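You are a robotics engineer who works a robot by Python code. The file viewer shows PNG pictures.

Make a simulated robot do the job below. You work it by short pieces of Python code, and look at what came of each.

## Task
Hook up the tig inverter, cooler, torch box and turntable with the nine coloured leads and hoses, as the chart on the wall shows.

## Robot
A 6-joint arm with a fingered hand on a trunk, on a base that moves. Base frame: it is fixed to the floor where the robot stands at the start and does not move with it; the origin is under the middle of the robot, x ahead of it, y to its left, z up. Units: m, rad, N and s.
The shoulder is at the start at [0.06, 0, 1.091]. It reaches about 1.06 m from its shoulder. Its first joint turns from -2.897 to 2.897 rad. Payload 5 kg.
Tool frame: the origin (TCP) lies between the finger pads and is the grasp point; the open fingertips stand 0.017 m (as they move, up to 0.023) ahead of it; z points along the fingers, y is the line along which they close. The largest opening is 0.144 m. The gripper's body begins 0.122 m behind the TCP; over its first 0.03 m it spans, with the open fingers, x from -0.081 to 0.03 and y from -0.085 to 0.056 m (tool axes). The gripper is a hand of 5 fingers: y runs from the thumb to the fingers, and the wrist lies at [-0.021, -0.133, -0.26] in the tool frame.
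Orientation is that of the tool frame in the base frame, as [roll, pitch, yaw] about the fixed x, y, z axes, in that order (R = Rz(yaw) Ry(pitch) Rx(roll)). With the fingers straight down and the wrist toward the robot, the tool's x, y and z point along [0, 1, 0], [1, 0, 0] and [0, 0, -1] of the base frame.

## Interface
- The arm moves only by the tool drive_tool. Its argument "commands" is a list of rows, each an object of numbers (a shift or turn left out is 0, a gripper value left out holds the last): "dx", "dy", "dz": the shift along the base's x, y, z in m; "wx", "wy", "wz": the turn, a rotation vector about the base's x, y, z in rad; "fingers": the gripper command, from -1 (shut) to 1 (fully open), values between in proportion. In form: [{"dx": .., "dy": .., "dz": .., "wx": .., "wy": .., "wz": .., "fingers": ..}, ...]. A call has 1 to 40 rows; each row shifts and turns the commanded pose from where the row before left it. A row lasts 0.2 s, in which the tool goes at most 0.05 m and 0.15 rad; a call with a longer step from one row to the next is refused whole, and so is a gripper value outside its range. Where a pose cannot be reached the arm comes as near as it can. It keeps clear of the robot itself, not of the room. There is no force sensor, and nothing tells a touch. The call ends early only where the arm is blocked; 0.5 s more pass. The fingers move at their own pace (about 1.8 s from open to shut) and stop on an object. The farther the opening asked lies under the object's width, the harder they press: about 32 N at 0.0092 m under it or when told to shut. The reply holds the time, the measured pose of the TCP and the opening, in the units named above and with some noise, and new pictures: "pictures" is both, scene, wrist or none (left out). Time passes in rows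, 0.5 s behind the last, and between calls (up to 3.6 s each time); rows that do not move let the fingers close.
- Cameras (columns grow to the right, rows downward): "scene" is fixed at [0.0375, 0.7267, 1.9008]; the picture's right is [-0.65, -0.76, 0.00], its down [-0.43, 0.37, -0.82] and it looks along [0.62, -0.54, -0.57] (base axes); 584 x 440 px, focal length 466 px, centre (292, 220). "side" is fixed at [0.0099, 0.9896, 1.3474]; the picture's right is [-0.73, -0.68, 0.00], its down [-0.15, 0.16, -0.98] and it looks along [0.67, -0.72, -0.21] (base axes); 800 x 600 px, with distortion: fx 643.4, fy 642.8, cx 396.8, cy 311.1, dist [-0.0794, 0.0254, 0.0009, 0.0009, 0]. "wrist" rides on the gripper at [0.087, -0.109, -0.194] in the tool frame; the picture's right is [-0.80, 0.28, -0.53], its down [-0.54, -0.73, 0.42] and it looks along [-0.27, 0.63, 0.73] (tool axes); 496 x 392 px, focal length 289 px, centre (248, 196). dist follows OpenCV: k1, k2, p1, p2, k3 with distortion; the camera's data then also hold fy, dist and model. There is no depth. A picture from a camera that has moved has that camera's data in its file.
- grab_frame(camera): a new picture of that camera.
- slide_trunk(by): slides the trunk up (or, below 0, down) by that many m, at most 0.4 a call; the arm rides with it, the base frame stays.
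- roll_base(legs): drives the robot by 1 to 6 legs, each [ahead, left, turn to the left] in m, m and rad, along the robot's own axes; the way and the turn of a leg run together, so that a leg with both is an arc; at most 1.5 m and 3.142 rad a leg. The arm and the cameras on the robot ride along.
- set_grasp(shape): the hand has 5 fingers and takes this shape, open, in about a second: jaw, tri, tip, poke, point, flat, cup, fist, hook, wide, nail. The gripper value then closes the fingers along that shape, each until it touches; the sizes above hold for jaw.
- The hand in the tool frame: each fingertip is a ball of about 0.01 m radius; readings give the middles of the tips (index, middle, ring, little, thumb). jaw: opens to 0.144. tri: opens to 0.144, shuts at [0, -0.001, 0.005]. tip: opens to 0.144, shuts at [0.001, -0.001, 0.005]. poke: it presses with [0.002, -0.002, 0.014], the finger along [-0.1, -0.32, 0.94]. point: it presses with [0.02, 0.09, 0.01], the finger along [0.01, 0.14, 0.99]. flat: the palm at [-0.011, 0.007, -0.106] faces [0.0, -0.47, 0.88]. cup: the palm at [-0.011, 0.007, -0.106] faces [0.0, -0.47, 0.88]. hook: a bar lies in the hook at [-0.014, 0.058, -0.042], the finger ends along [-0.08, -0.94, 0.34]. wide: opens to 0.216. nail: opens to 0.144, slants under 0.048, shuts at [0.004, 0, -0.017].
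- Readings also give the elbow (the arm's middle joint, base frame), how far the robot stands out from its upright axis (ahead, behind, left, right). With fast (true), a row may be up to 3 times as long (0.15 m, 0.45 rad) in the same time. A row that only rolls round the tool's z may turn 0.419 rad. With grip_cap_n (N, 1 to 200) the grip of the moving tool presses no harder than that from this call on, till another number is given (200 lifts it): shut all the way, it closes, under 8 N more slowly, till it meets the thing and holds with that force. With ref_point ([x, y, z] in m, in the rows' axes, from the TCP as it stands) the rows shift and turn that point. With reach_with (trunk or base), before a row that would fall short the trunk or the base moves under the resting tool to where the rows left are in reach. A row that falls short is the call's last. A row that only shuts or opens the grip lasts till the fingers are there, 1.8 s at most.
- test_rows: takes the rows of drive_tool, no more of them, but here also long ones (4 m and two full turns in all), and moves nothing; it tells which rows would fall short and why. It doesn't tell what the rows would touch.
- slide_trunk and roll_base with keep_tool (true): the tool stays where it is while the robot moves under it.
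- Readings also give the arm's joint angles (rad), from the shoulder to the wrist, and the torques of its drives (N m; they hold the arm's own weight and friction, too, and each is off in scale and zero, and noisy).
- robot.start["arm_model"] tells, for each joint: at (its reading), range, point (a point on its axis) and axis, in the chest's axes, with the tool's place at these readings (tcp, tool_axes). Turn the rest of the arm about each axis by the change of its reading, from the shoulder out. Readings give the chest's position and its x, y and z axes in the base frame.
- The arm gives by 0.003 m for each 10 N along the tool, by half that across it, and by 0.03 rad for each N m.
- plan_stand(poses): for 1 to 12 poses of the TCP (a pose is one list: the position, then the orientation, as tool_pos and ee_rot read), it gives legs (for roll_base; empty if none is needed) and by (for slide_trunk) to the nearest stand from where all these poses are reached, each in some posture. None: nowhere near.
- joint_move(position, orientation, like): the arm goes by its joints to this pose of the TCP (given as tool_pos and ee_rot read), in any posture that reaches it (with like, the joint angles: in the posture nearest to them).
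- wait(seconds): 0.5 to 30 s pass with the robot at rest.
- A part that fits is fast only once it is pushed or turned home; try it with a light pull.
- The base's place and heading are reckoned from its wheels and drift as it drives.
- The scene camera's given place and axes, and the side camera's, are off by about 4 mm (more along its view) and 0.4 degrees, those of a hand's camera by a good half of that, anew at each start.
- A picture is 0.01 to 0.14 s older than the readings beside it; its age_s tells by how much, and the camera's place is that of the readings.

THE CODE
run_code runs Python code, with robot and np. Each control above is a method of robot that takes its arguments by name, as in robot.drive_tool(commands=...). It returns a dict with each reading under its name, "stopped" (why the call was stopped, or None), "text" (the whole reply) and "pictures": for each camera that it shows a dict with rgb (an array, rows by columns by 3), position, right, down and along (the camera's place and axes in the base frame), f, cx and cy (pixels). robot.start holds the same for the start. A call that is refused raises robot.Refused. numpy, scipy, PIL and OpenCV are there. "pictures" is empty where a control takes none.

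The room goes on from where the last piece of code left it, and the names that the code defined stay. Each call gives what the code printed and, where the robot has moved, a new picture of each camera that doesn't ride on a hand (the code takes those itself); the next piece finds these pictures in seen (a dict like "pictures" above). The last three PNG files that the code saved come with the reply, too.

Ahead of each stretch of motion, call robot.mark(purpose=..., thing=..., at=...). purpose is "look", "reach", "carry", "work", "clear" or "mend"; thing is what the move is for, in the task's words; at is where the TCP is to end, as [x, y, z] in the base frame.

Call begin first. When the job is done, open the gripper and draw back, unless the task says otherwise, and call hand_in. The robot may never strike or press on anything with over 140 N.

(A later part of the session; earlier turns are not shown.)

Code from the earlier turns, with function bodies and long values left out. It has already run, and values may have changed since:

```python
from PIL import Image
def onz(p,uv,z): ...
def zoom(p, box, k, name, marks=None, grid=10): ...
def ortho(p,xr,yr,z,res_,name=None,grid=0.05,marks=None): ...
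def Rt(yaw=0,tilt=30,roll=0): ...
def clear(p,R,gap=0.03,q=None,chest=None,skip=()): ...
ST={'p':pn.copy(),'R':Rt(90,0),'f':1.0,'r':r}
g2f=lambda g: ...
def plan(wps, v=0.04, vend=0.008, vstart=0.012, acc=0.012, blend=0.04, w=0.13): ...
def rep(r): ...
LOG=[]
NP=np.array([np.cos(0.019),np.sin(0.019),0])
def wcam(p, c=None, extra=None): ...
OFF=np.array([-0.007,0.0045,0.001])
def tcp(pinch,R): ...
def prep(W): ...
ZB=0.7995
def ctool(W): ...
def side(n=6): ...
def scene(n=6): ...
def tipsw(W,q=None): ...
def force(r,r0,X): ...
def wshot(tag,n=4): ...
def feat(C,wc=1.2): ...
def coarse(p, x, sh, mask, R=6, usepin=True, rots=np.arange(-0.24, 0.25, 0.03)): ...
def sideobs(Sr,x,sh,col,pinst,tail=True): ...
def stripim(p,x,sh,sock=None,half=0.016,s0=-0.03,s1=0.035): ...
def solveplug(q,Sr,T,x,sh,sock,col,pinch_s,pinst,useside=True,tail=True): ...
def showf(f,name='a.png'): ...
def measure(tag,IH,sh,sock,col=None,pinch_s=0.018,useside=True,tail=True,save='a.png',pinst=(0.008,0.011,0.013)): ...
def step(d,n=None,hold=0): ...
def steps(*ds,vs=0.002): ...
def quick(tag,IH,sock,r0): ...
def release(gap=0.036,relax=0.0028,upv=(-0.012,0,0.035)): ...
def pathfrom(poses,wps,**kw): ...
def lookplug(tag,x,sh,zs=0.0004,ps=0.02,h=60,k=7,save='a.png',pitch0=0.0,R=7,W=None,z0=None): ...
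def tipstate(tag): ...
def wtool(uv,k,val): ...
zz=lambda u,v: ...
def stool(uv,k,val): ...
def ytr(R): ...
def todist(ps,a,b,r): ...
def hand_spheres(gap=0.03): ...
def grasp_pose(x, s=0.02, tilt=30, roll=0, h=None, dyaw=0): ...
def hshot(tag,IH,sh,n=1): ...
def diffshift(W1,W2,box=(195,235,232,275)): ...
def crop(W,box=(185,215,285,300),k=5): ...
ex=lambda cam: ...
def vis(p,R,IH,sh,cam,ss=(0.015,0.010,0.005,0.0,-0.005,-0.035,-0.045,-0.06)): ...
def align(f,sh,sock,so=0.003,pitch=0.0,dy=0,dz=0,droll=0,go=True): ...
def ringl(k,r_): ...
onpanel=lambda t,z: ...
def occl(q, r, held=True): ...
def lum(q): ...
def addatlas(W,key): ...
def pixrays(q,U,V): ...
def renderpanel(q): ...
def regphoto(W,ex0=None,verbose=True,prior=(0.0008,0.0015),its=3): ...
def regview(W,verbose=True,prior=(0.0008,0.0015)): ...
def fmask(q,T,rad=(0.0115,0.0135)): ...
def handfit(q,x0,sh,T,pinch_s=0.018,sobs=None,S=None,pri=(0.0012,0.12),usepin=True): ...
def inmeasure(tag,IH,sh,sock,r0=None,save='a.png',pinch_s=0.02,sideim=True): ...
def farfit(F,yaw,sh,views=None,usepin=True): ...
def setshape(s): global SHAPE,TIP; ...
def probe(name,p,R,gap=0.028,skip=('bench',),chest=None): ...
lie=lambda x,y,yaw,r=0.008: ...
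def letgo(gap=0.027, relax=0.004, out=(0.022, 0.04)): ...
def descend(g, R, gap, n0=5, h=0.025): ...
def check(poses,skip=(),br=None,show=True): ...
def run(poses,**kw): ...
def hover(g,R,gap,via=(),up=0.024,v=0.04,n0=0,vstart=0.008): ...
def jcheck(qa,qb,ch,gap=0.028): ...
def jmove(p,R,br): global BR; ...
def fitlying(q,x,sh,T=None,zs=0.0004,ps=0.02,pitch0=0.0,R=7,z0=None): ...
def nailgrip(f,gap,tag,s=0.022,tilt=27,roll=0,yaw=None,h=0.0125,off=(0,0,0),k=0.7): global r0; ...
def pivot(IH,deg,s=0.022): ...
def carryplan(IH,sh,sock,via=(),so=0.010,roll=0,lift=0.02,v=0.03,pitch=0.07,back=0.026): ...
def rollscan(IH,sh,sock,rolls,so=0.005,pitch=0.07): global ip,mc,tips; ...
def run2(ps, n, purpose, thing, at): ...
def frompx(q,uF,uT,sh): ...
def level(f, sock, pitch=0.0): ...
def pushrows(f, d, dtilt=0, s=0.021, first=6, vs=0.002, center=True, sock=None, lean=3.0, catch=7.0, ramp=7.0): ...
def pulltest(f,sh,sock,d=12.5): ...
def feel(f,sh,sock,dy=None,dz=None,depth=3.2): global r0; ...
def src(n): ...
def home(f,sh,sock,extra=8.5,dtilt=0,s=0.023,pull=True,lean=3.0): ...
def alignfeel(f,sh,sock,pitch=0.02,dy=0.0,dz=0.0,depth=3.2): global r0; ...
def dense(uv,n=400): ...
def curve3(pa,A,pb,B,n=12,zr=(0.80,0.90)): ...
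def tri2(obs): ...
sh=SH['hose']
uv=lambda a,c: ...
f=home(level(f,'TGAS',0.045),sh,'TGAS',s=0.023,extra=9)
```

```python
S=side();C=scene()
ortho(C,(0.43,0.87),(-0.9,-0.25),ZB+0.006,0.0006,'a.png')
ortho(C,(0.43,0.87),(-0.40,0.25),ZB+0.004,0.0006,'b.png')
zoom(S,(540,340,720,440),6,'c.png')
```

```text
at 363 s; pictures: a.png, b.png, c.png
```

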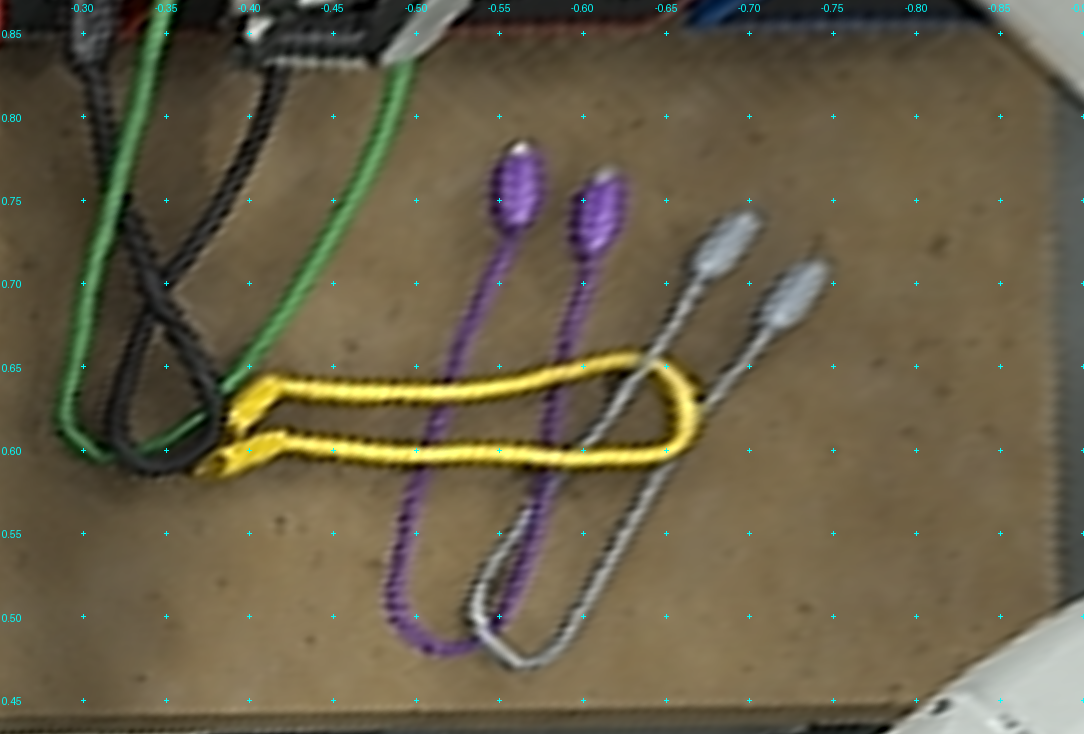

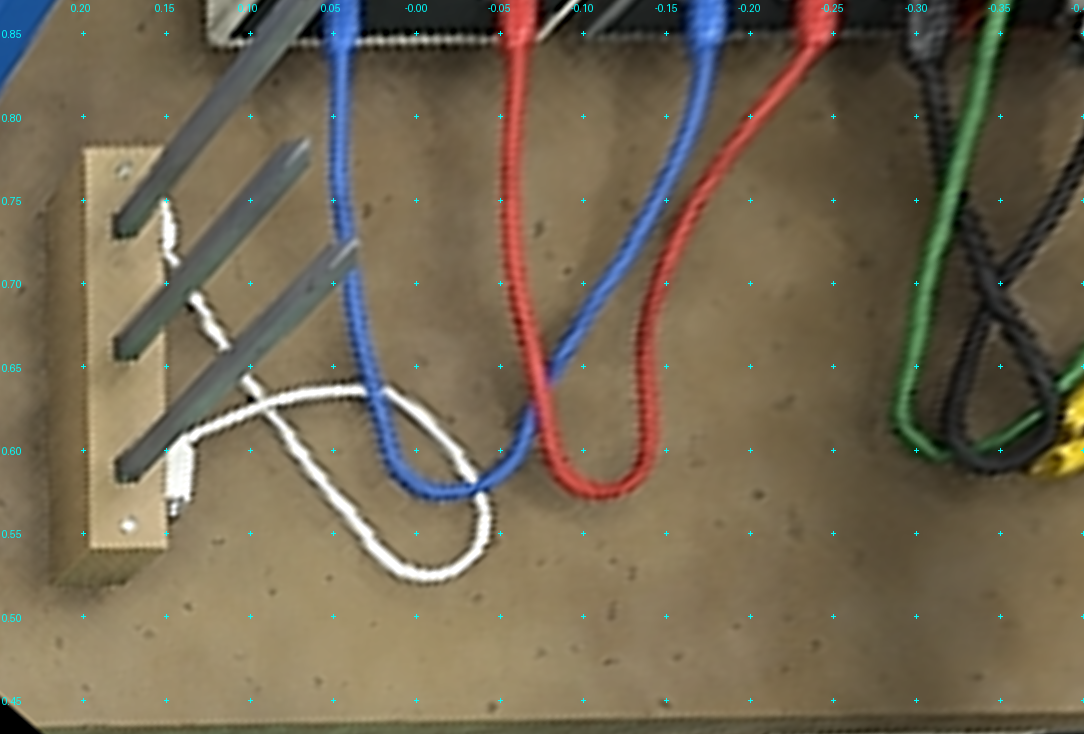

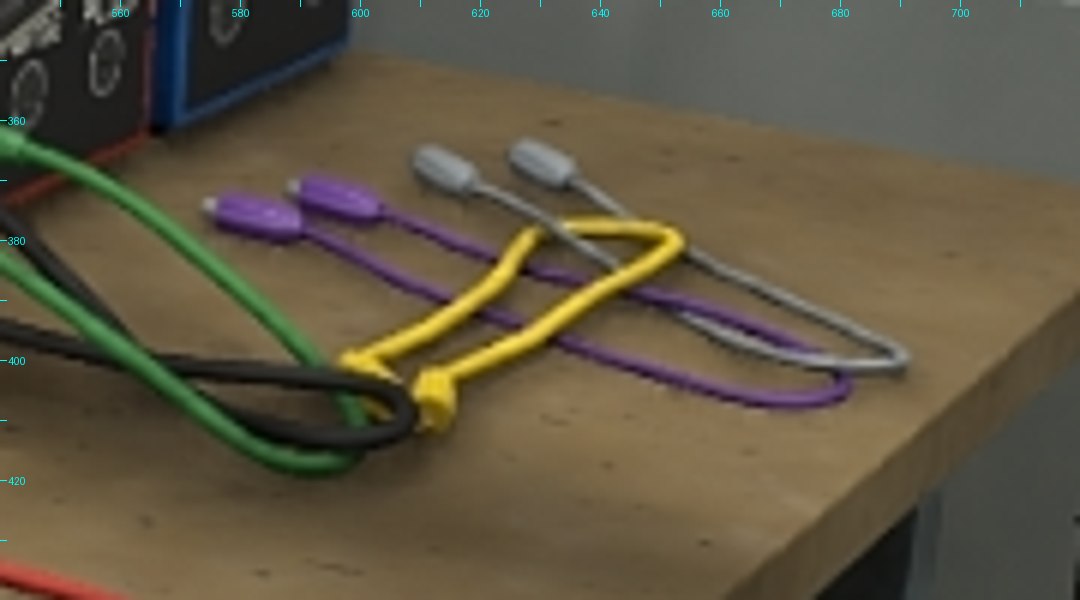

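```python
Wg=[W for W in LOG if W['tag']=='hov_gc'][0];qg=wcam(Wg,None,Wg['ex'])
for uv in[(0,90.5),(30,98),(60,107),(75,113),(90,121),(105,130),(125,146),(136,175),(135,215)]:print(onz(qg,uv,ZB+0.005).round(4),end=' ')
print()
for uv in[(73,25),(66,70),(59,115),(50,170),(45,220)]:print(onz(qg,uv,ZB+0.003).round(4),end=' ')
ps,w1,w2=letgo(out=(0.03,0.04))
pm=np.array([0.70,-0.12,0.97]);Rm=Rt(35,22,24)
ps=pathfrom(ps,[w1,w2,(pm,Rm,0.05)],vstart=0.006)
check(ps)
setshape('tip');print(clear(pm-OFF,Rm,0.144))
R=Rt(95,14,2);g=tcp((0.633,0.062,0.812),R);probe('w2c',g,R,0.016);setshape('nail')
robot.mark(purpose='clear',thing='green hose plug in TORCH BOX GAS',at=pm.round(3).tolist())
r=run(ps)
r=robot.set_grasp(shape='tip');setshape('tip');ST['f']=1.0;rep(r)
ps=plan([(np.array([0.645,0.02,0.91]),Rt(75,16,16),0.03),(g+[0,0,0.055],R,0.018),(g+[0,0,0.026],R,0.018,0.012)],vstart=0.008,vend=0.005);check(ps)
robot.mark(purpose='reach',thing='white lead, near its plug',at=g.round(3).tolist())
r=run(ps)
W=wshot('hov_w2c');prep(W);q=regview(W);S=side();C=scene()
Image.fromarray(W['rgb']).resize((992,784),Image.BICUBIC).save('a.png')
zoom(W,(150,190,320,330),6,'b.png')
```

```text
[0.6081 0.1372 0.8045] [0.6187 0.1146 0.8045] [0.6284 0.0899 0.8045] [0.6322 0.076  0.8045] [0.6342 0.0604 0.8045] [0.6354 0.0438 0.8045] [0.6336 0.0186 0.8045] [ 0.6155 -0.0091  0.8045] [ 0.5837 -0.0337  0.8045] 
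[0.7175 0.1578 0.8025] [0.6663 0.1191 0.8025] [0.6219 0.0855 0.8025] [0.5746 0.0503 0.8025] [0.5386 0.0206 0.8025] rows 12 clear (0.0087, 'tbox', 0, 1) J4 -0.43..-0.32 J5 0.80..0.88 J6 1.13..1.62 elbow 1.58..1.92 maxstep 0.09
(0.0877, 'tbox', 0)
w2c [0.633 0.06  0.817] [95. 14.  2.] J1 0.34 el 2.15 J4 1.12 J5 -0.02 J6 -0.69 (0.0895, 'rod3', 63) | J1 0.34 el 2.15 J4 -2.04 J5 0.01 J6 2.45 (0.0895, 'rod3', 63)
t 367.3 pos [0.6999, -0.1195, 0.9696] err mm [-0.1  0.5 -0.4] rot err [-0.005  0.002  0.006] gap 0.0501 stopped None
t 368.2 pos [0.7001, -0.1196, 0.9696] err mm [ 0.1  0.4 -0.4] rot err [-0.003  0.002  0.002] gap 0.1295 stopped None
rows 14 clear (0.0295, 'bench', 0, 13) J4 -0.32..-0.13 J5 0.06..0.78 J6 0.48..1.10 elbow 1.93..2.15 maxstep 0.13
t 372.3 pos [0.6352, 0.0591, 0.8438] err mm [ 1.9 -1.2  1.1] rot err [-0.002  0.004 -0.001] gap 0.0159 stopped None
reg ['SUPPLY', 'FLOW'] ex [ 0.1  0.5 -0.4 -0.3  0.6  0.8] px 0.03
at 372 s; pictures: scene, side, a.png, b.png
```

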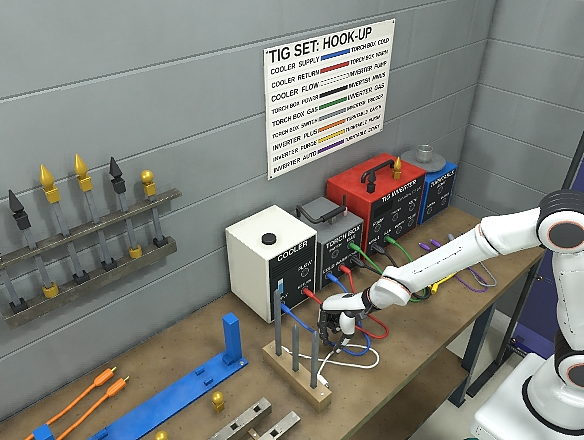

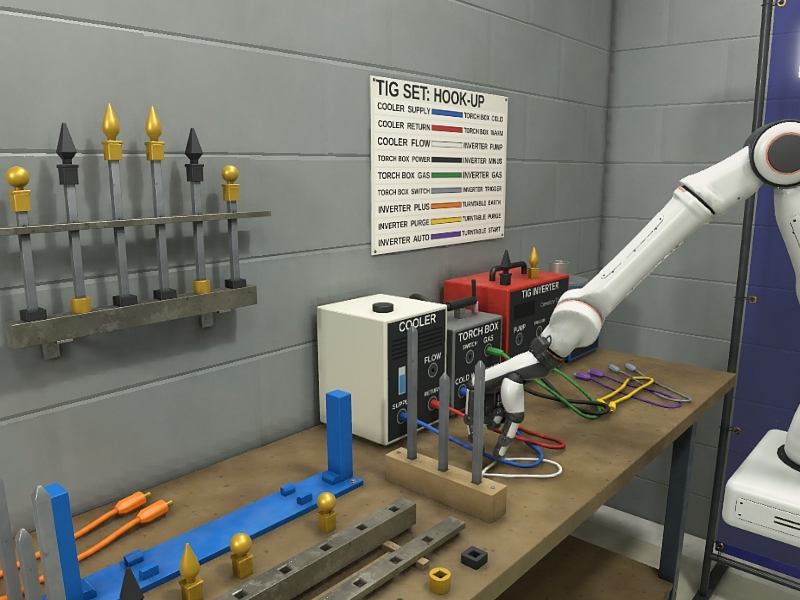

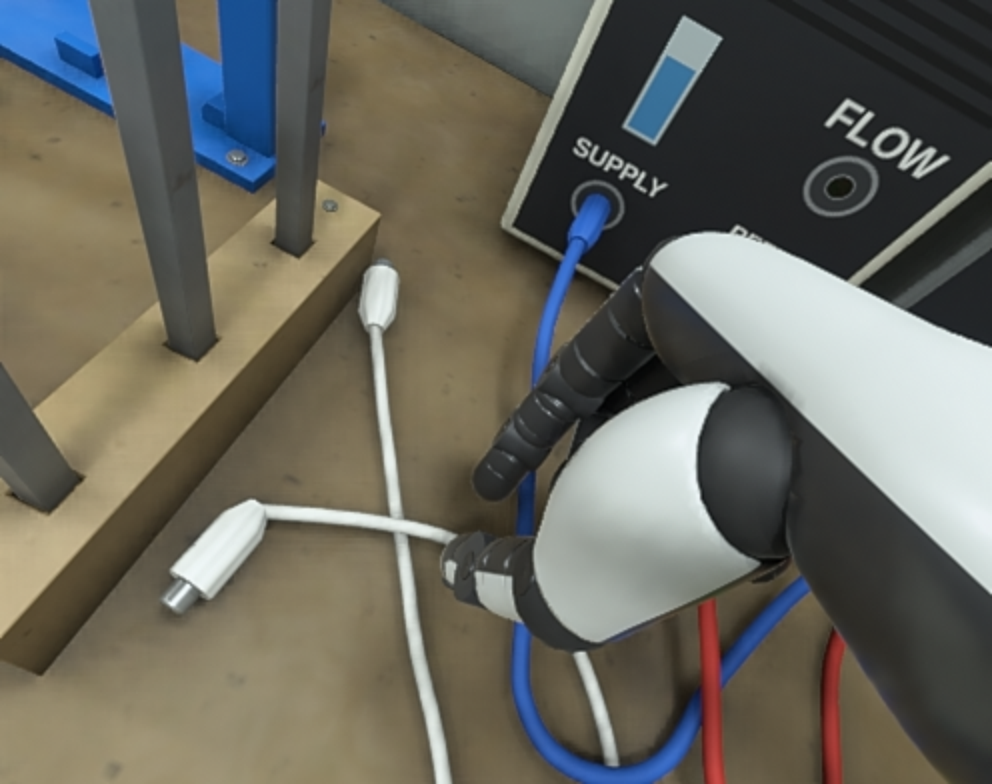

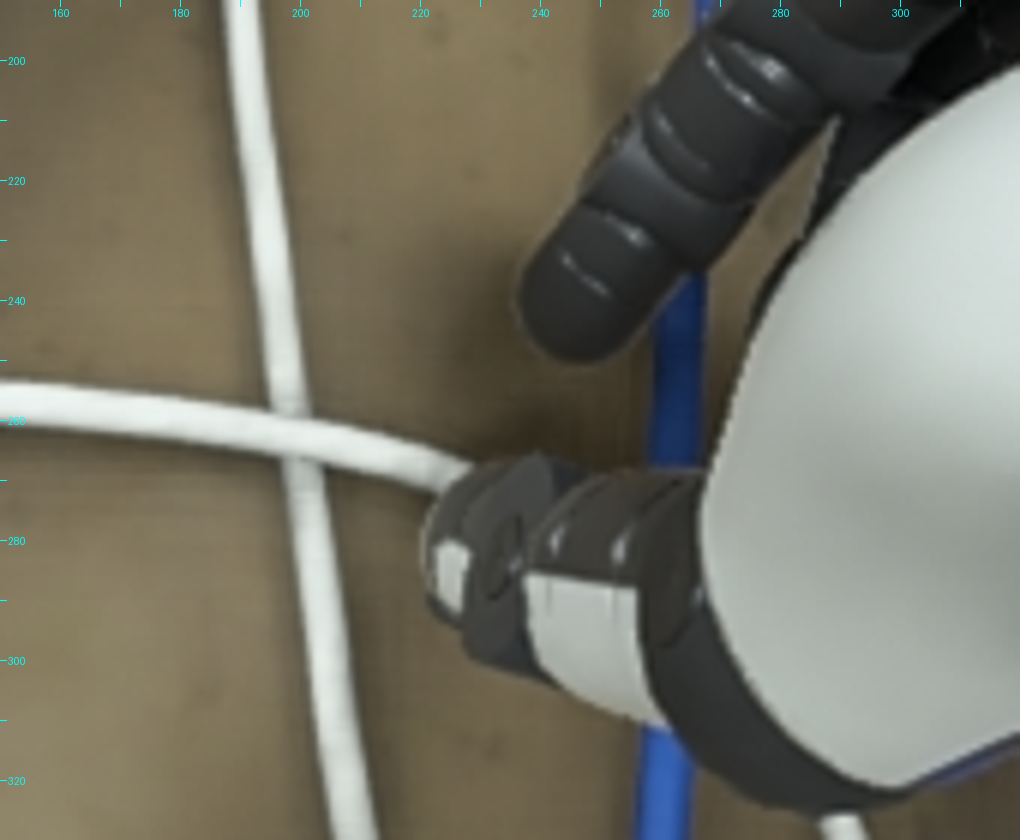

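```python
print([onz(q,uv,ZB+0.005).round(4) for uv in[(200,263),(215,266),(224,268.5)]],[onz(q,uv,ZB+0.003).round(4) for uv in[(201,275),(204,300),(207,320)]],[onz(q,uv,ZB+0.01).round(4) for uv in[(263,250),(262,315)]])
err=ctool(q)[0]-ST['p'];print(err)
R=Rt(95,20,8);g=tcp((0.6345,0.062,ZB+0.0115),R)-err*0.5;r0=ST['r']
ps=plan([(g+[0,0,0.012],R,0.016),(g,R,0.016,0.005)],v=0.012,vstart=0.005,vend=0.003,blend=0.006);check(ps)
r=run(ps+[(g,R,-1.0)],grip_cap_n=10)
print(np.array(r['fingertips'])[[0,4]].tolist(),force(r,r0,g)[0])
W=wshot('grip_wc');prep(W);q=regview(W);T=tipsw(W,q);print((T-[0,0,ZB])*1e3)
zoom(W,(160,190,320,320),6,'a.png');S=side(3);zoom(S,(460,430,560,490),10,'b.png')
```

```text
[array([0.6271, 0.0905, 0.8045]), array([0.6314, 0.0771, 0.8045]), array([0.6334, 0.0687, 0.8045])] [array([0.6186, 0.0845, 0.8025]), array([0.6007, 0.0721, 0.8025]), array([0.5876, 0.0624, 0.8025])] [array([0.6671, 0.0426, 0.8095]), array([0.6106, 0.0218, 0.8095])]
[ 0.0012 -0.0003  0.001 ]
rows 5 clear (0.0002, 'bench', 0, 4) J4 0.62..0.98 J5 0.12..0.20 J6 -0.62..-0.24 elbow 2.10..2.12 maxstep 0.25
t 375.1 pos [0.6368, 0.0585, 0.8183] err mm [ 2.1 -1.5  3.3] rot err [-0.004 -0.005  0.002] gap 0.0003 stopped None
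[[0.0025, 0.0068, 0.0057], [0.0007, -0.0088, 0.0063]] [ 7.6  2.6 -3.7]
reg ['SUPPLY', 'RETURN', 'FLOW'] ex [ 0.8  0.1 -0.9 -0.8  0.3  0.6] px 0.04
[[643.0877  63.0998  13.0102]
 [627.6681  60.216   13.9474]]
at 375 s; pictures: scene, side, a.png, b.png
```

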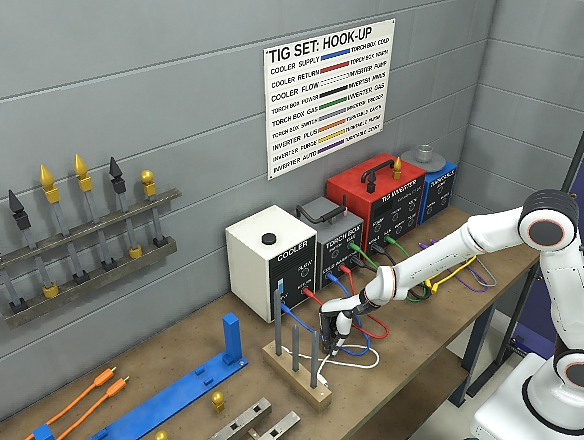

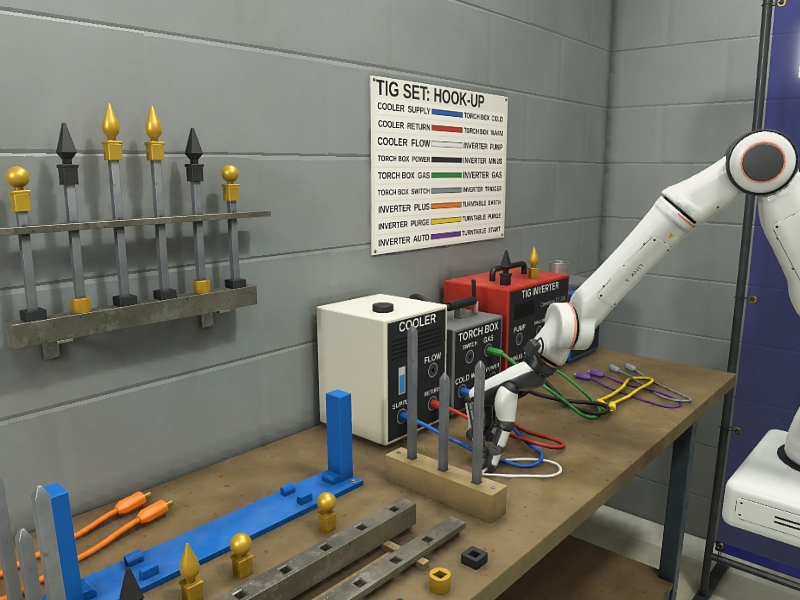

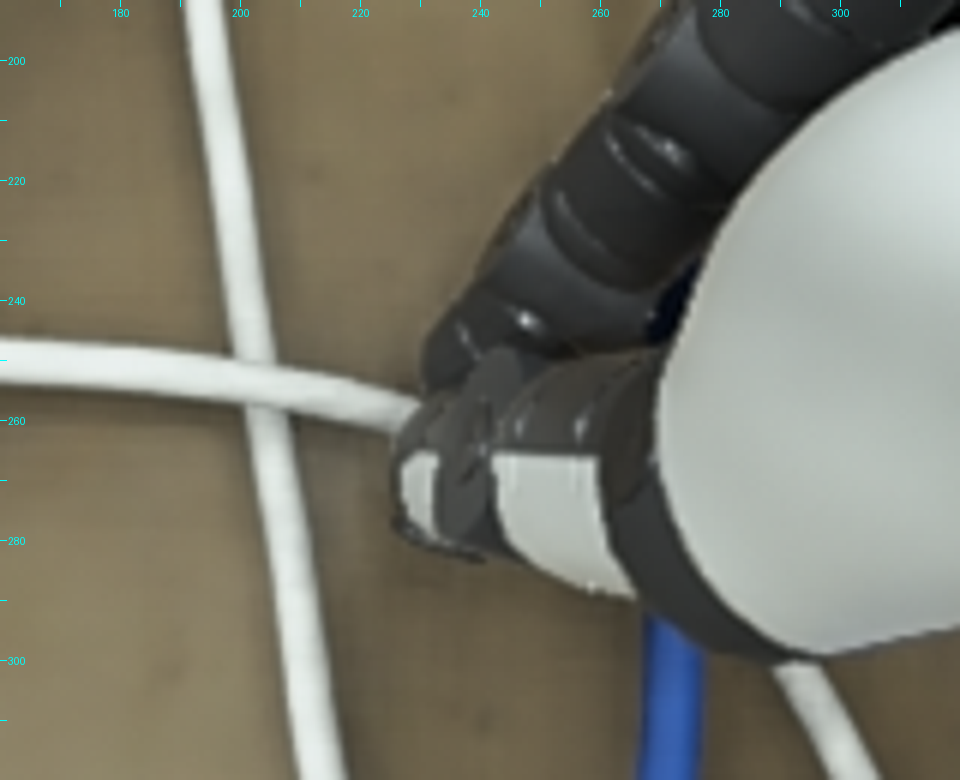

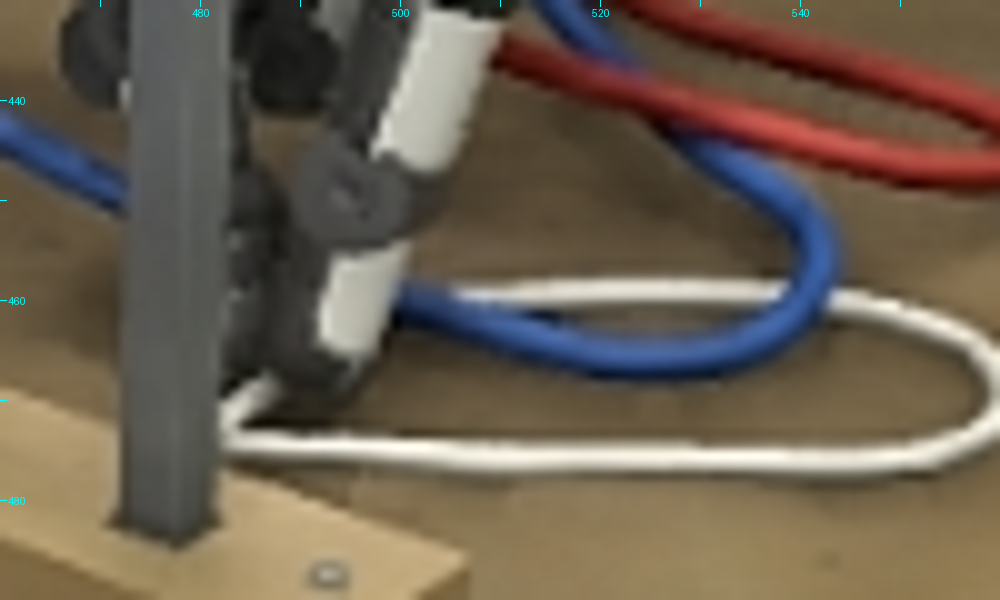

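```python
Wp=[W for W in LOG if W['tag']=='hov_w2c'][0];qp=wcam(Wp,None,Wp['ex'])
pts=[onz(qp,uv,ZB+0.0093) for uv in[(133,255.8),(150,256.8),(170,258.8),(185,260.8)]];print(np.round(pts,4))
c=pts[1]*0.55+pts[2]*0.45;yw=np.degrees(np.arctan2(*(pts[0]-pts[3])[[1,0]]));print(c,yw)
R=Rt(yw,20,8);g=tcp((c[0],c[1],ZB+0.012),R)-[0.001,-0.0005,0.0005];p=ST['p'].copy();R0=ST['R'].copy()
ps=pathfrom([(p+[0,0,0.002],R0,g2f(0.016))],[(p+[-0.002,0.008,0.022],R0,0.016),(g+[0.002,-0.006,0.022],R,0.016),(g+[0,0,0.008],R,0.016),(g,R,0.016,0.005)],v=0.016,vstart=0.006,vend=0.003,blend=0.012);check(ps)
robot.mark(purpose='mend',thing='white lead, just behind its plug',at=g.round(3).tolist())
r=run(ps+[(g,R,-1.0)],grip_cap_n=10)
print(np.array(r['fingertips'])[[0,4]].tolist(),force(r,r0,g)[0])
W=wshot('grip_wc2');prep(W);q=regview(W);T=tipsw(W,q);print((T-[0,0,ZB])*1e3)
zoom(W,(150,190,310,330),6,'a.png')
```

```text
[[0.6034 0.1426 0.8088]
 [0.6093 0.1303 0.8088]
 [0.616  0.115  0.8088]
 [0.6207 0.103  0.8088]]
[0.6123 0.1235 0.8088] 113.66858112486989
rows 9 clear (0.0007, 'bench', 0, 8) J4 0.75..0.96 J5 0.18..0.41 J6 -0.88..-0.41 elbow 1.98..2.10 maxstep 0.16
t 378.4 pos [0.6168, 0.1215, 0.819] err mm [ 4.  -0.7  3.5] rot err [-0.001 -0.007  0.   ] gap 0.0003 stopped None
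[[0.0022, 0.0091, 0.0067], [-0.0003, -0.0117, 0.006]] [ 9.3  4.4 -5. ]
frames differ [114.  70.   2.   2.   0.]
reg ['SUPPLY'] ex [-0.4  0.1 -1.   0.1  1.1  0.1] px 0.01
photo reg n 3151 ex [-0.2 -0.  -1.4  1.3  0.6 -0.3] corr 0.996
[[622.8953 128.8997  11.8622]
 [605.0323 118.2358  14.4261]]
at 379 s; pictures: scene, side, a.png
```

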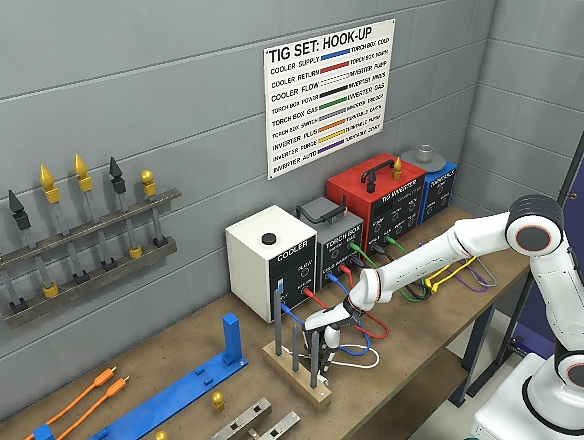

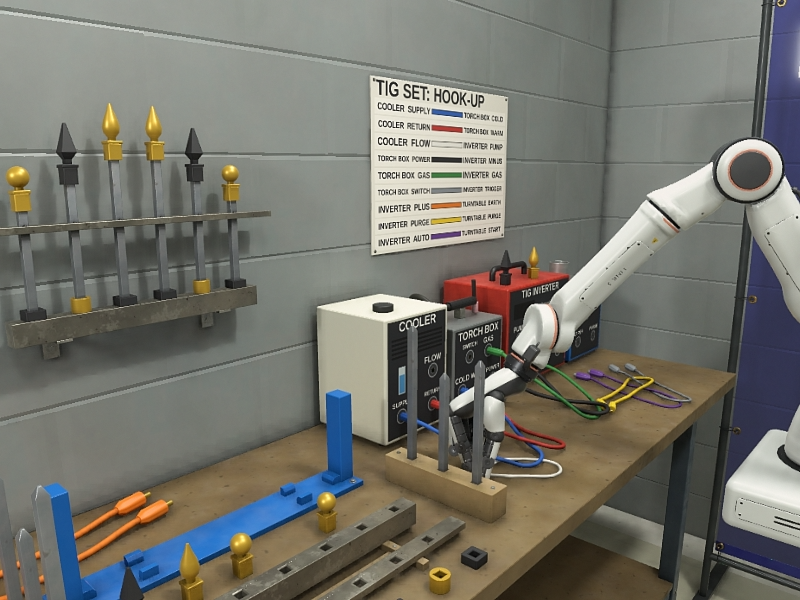

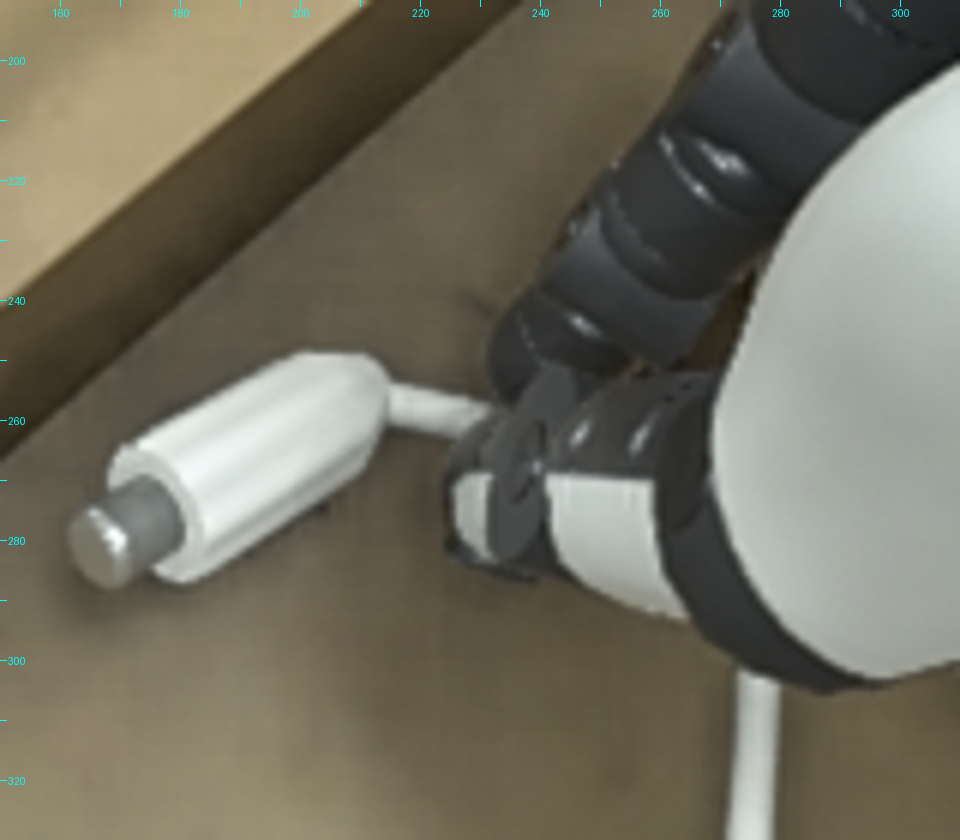

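```python
R0=ST['R'].copy()
ps=plan([(ST['p']+[0,-0.003,0.018],None,None,0.007),(np.array([0.56,0.095,0.845]),Rt(114,20,14)),(np.array([0.475,0.085,0.85]),Rt(114,20,20))],v=0.02,vstart=0.004,vend=0.006,acc=0.006,w=0.11);check(ps)
robot.mark(purpose='carry',thing='white lead, out from under the blue hose',at=[0.475,0.085,0.85])
r=run(ps)
print(np.array(r['fingertips'])[[0,4]].tolist())
W=wshot('peel_w');prep(W);q=regview(W);S=side(3);C=scene(3)
Image.fromarray(W['rgb']).resize((992,784),Image.BICUBIC).save('a.png');ortho(C,(0.40,0.87),(-0.30,0.25),ZB+0.004,0.0006,'b.png')
```

```text
rows 12 clear (0.0067, 'bench', 0, 0) J4 0.46..0.90 J5 0.38..0.55 J6 -0.85..-0.42 elbow 1.99..2.24 maxstep 0.07
t 381.7 pos [0.4756, 0.0835, 0.8513] err mm [ 0.6 -1.5  1.3] rot err [-0.004 -0.004  0.001] gap 0.0003 stopped None
[[0.0022, 0.0091, 0.0067], [0.0, -0.0111, 0.0066]]
reg ['SUPPLY'] ex [ 0.2  0.5  0.4  0.4 -0.8  0.7] px 0.01
photo reg n 1323 ex [ 0.   0.5  0.5  0.5 -0.7  0.7] corr 0.995
at 382 s; pictures: scene, side, a.png, b.png
```

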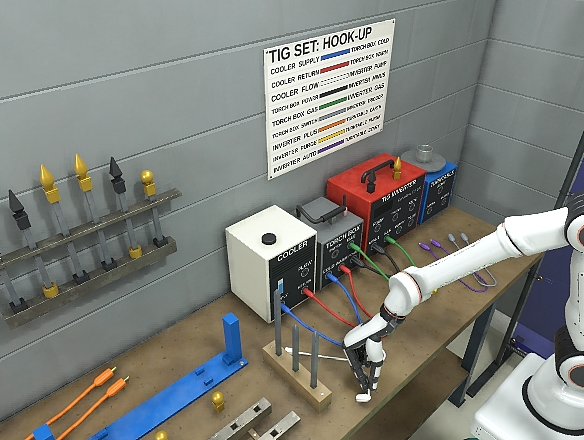

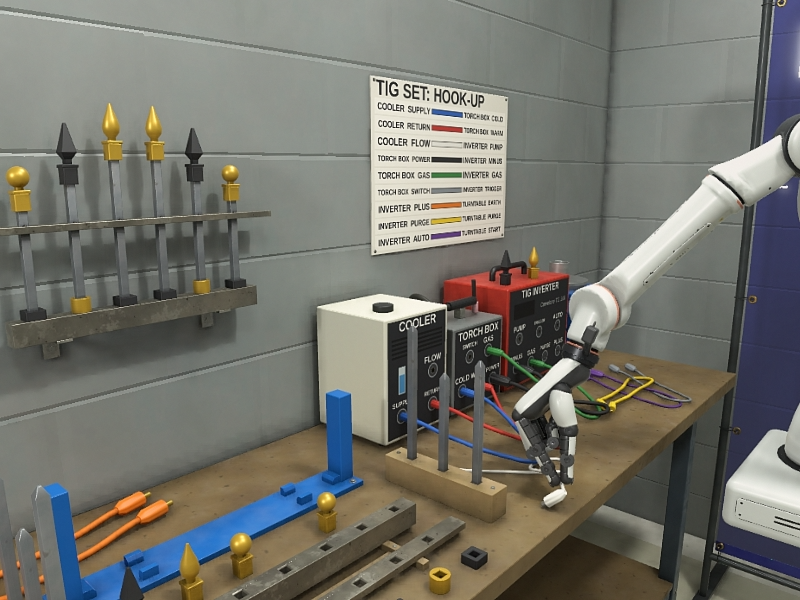

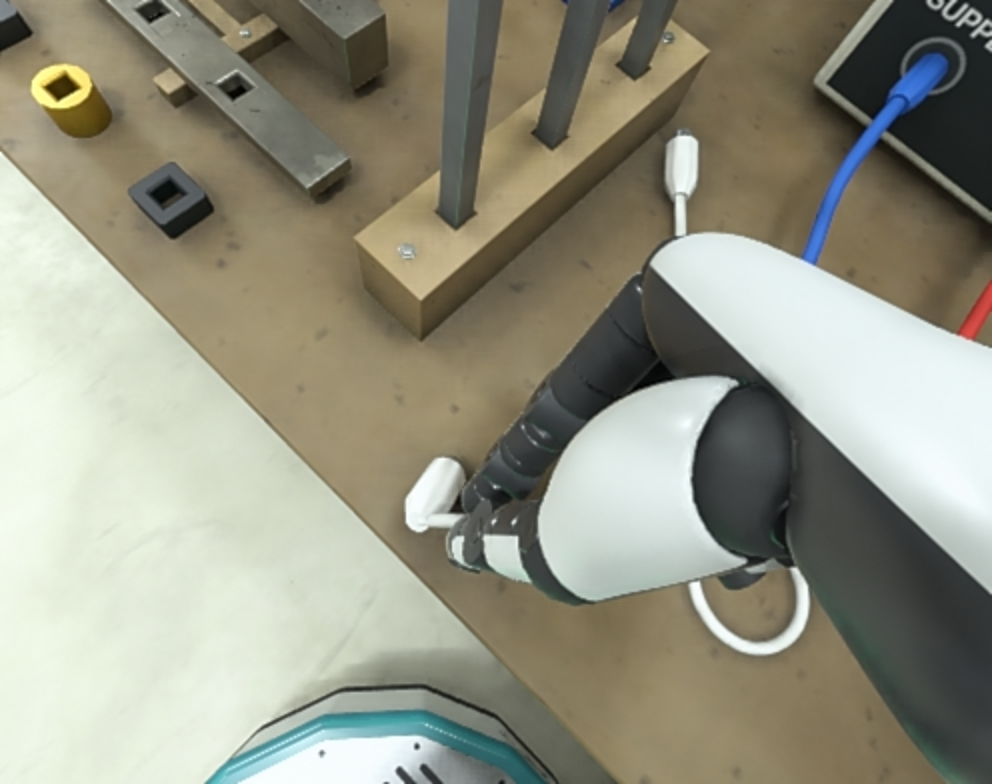

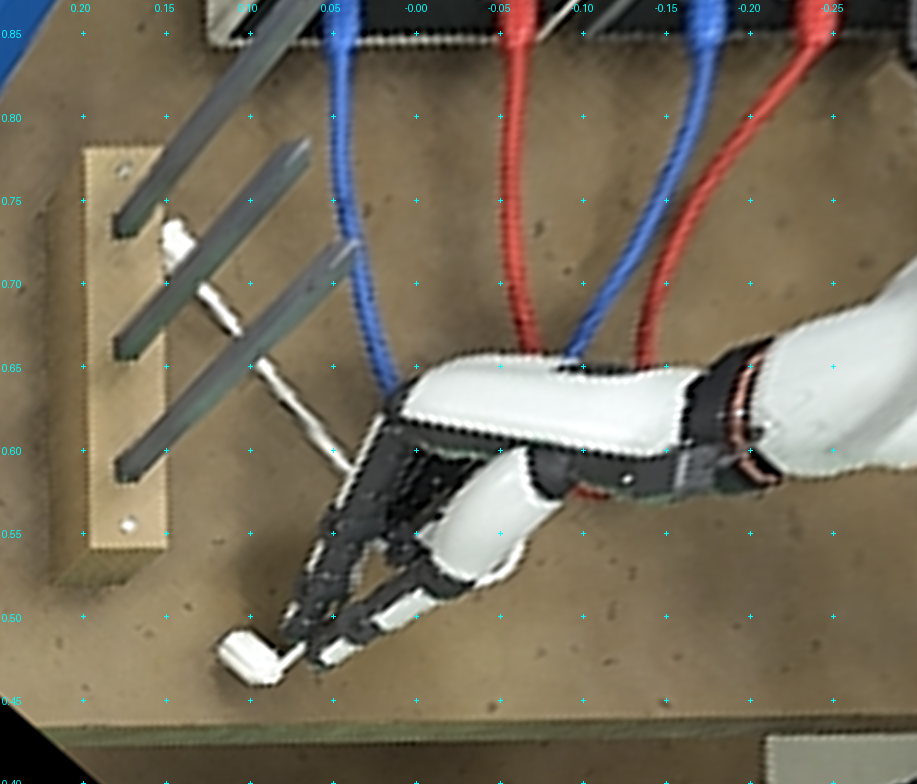

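```python
zoom(S,(490,420,600,520),9,'a.png');zoom(C,(330,320,410,410),10,'b.png')
print([onz(q,uv,ZB+0.004).round(3) for uv in[(347,292),(355,312),(380,325),(399,312),(400,287)]])
```

```text
[array([ 0.528, -0.012,  0.804]), array([ 0.519, -0.029,  0.804]), array([ 0.527, -0.054,  0.804]), array([ 0.551, -0.062,  0.804]), array([ 0.571, -0.049,  0.804])]
at 382 s; pictures: a.png, b.png
```

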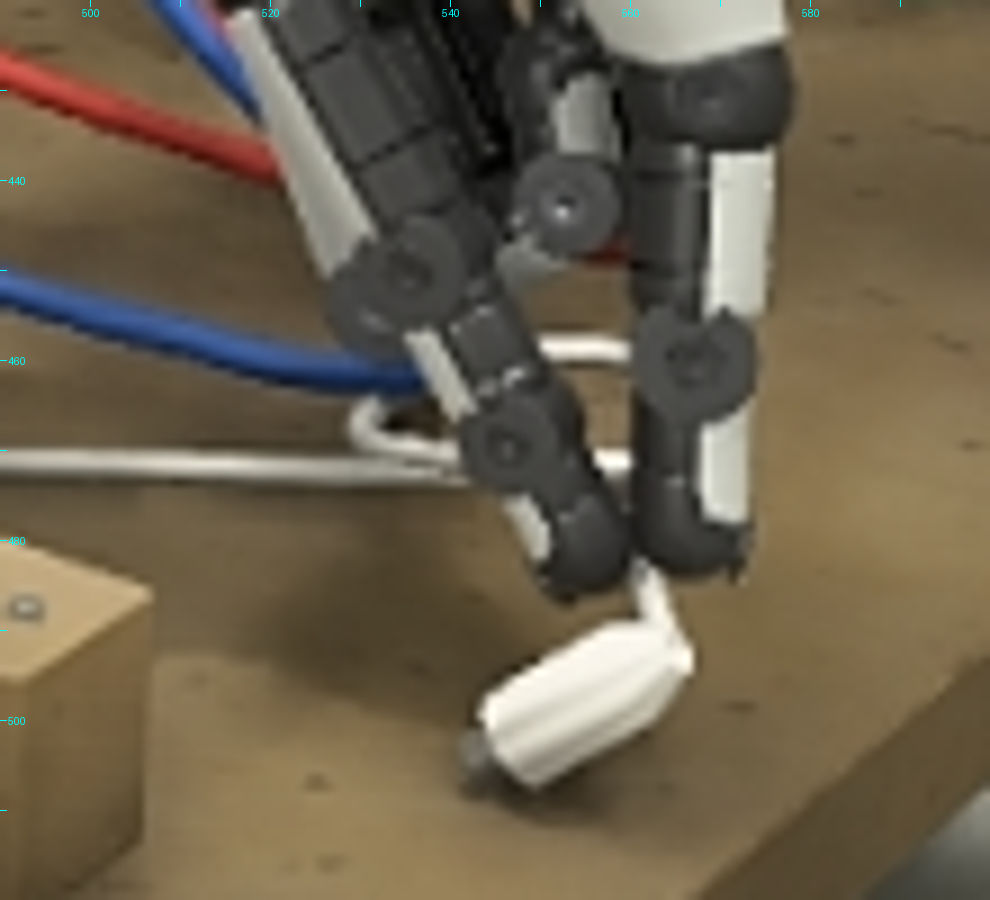

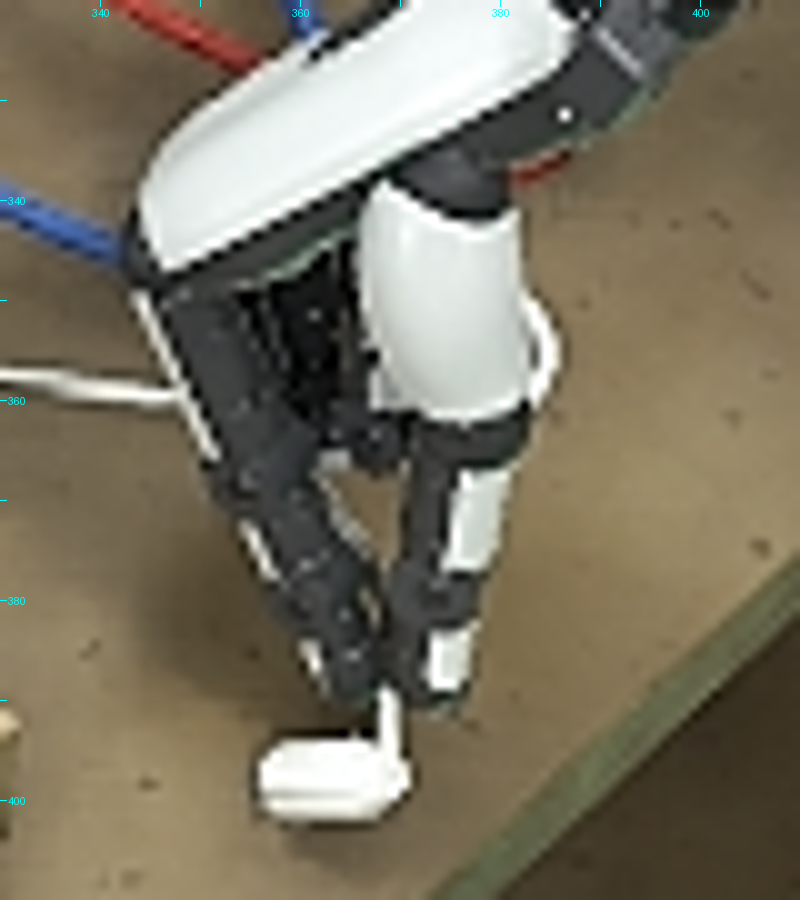

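```python
ps=plan([(np.array([0.425,0.045,0.868]),Rt(114,20,24)),(np.array([0.425,0.02,0.90]),Rt(105,20,24)),(np.array([0.48,0.01,0.96]),Rt(70,18,26))],v=0.02,vstart=0.006,vend=0.008,acc=0.006,w=0.11,blend=0.02);check(ps)
print([np.round(np.linalg.norm(p[:2]-[0.063,-0.215]),3) for p,_,_ in ps])
r=run(ps)
print(np.array(r['fingertips'])[[0,4]].tolist())
W=wshot('peel_w2');prep(W);q=regview(W);S=side(3);C=scene(3)
Image.fromarray(W['rgb']).resize((992,784),Image.BICUBIC).save('a.png');zoom(S,(470,380,620,520),7,'b.png')
```

```text
rows 13 clear (0.0342, 'bench', 0, 0) J4 -0.16..0.45 J5 0.56..0.84 J6 -0.42..0.67 elbow 2.26..2.40 maxstep 0.16
[np.float64(0.502), np.float64(0.489), np.float64(0.471), np.float64(0.454), np.float64(0.442), np.float64(0.436), np.float64(0.436), np.float64(0.442), np.float64(0.449), np.float64(0.456), np.float64(0.464), np.float64(0.47), np.float64(0.474)]
t 385.7 pos [0.4788, 0.0084, 0.9603] err mm [-1.2 -1.6  0.3] rot err [ 0.003 -0.001  0.006] gap 0.0003 stopped None
[[0.0023, 0.0073, 0.0055], [-0.0005, -0.0126, 0.0053]]
frames differ [107.  51.  93.  83.   0.]
reg ['POWER'] ex [ 0.3  0.2  0.1  0.2 -0.4  0.6] px 0.01
photo reg n 163 ex [ 0.2  0.3  0.1  0.3 -0.4  0.4] corr 0.991
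at 389 s; pictures: scene, side, a.png, b.png
```

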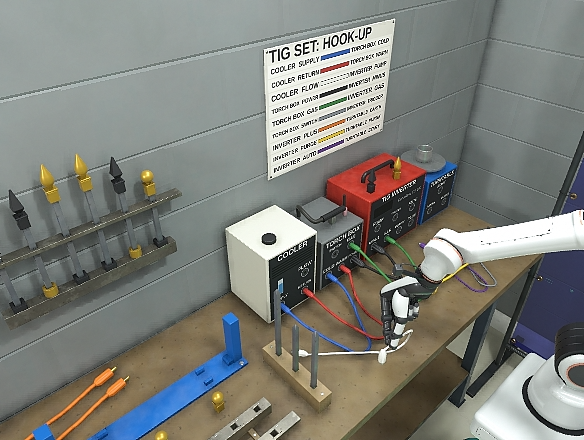

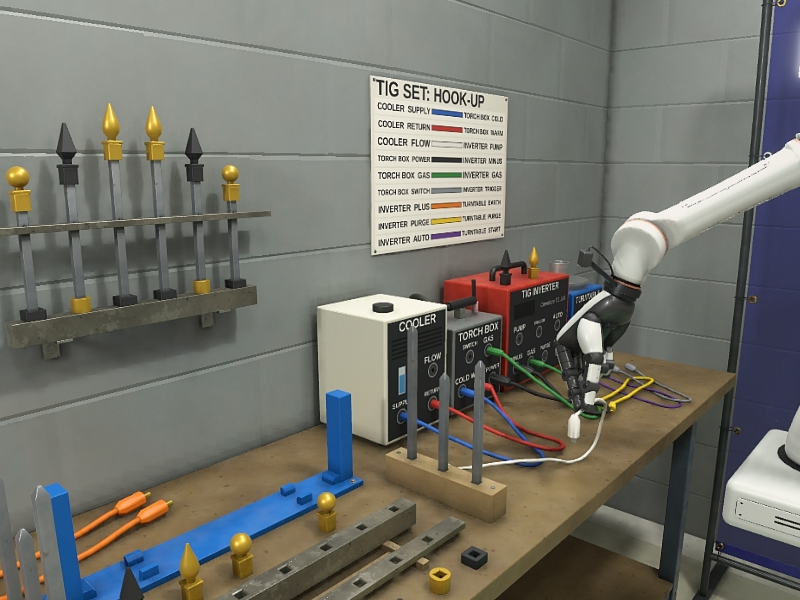

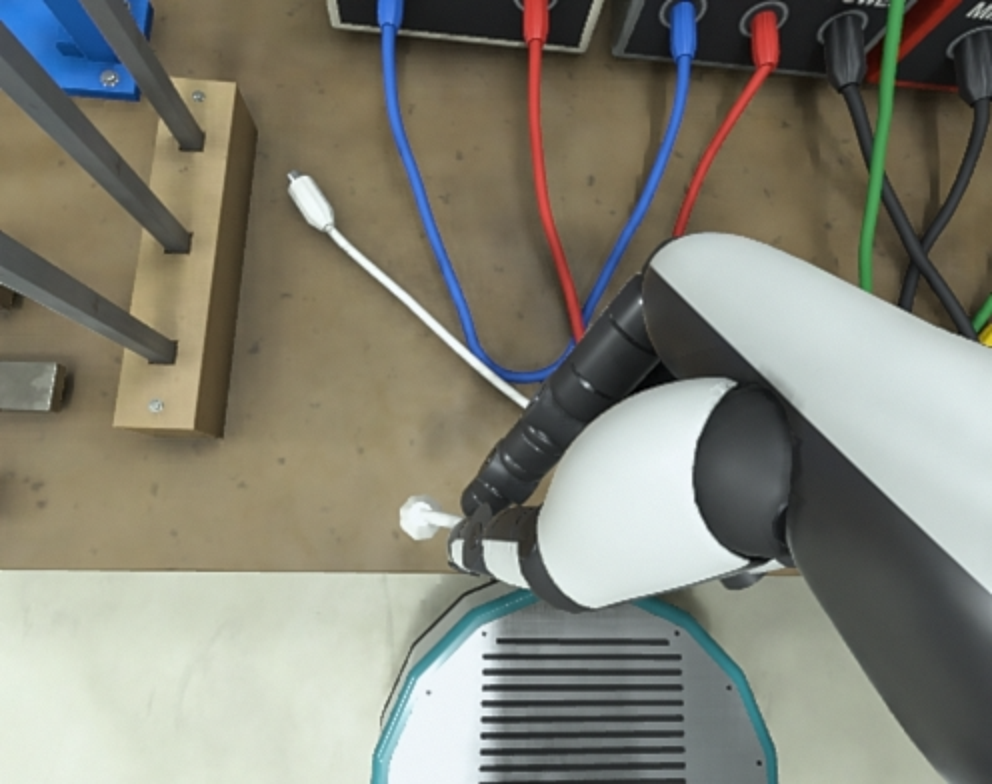

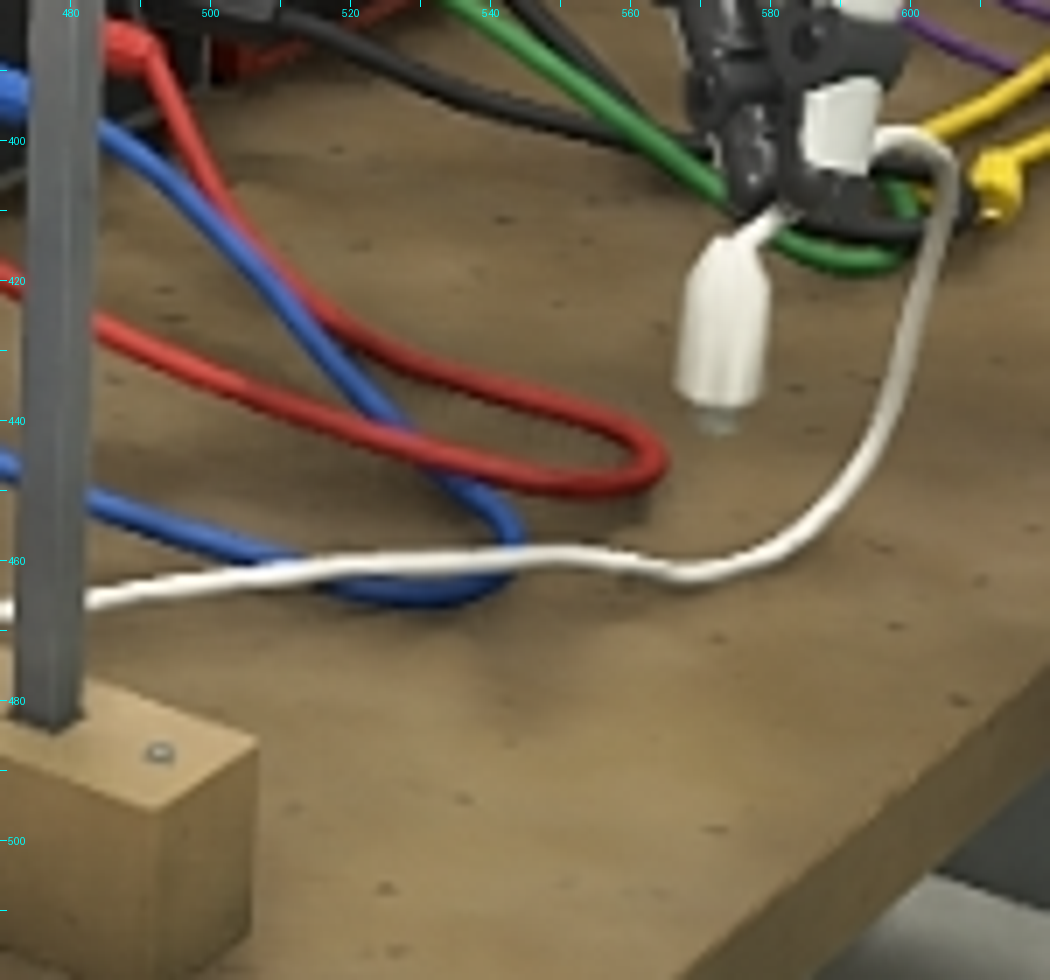

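```python
ps=plan([(np.array([0.43,0.03,1.12]),Rt(70,22,22)),(np.array([0.405,0.045,1.255]),Rt(70,28,18))],v=0.035,vstart=0.008,vend=0.008,acc=0.008,w=0.11);check(ps)
r=run(ps)
print(np.array(r['fingertips'])[[0,4]].tolist())
W=wshot('raise_w');prep(W);q=wcam(W);S=side(3);C=scene(3)
Image.fromarray(W['rgb']).resize((992,784),Image.BICUBIC).save('a.png');ortho(C,(0.40,0.87),(-0.30,0.25),ZB+0.008,0.0006,'b.png')
```

```text
rows 12 clear (0.1512, 'bench', 0, 0) J4 -0.56..-0.18 J5 0.86..1.52 J6 0.68..0.83 elbow 1.90..2.30 maxstep 0.08
t 393.8 pos [0.4052, 0.0433, 1.2564] err mm [ 0.2 -1.7  1.4] rot err [-0.002  0.001 -0.006] gap 0.0003 stopped None
[[0.0038, 0.0056, 0.0061], [0.0004, -0.0104, 0.0066]]
frames differ [70. 58. 56. 65.  0.]
at 396 s; pictures: scene, side, a.png, b.png
```

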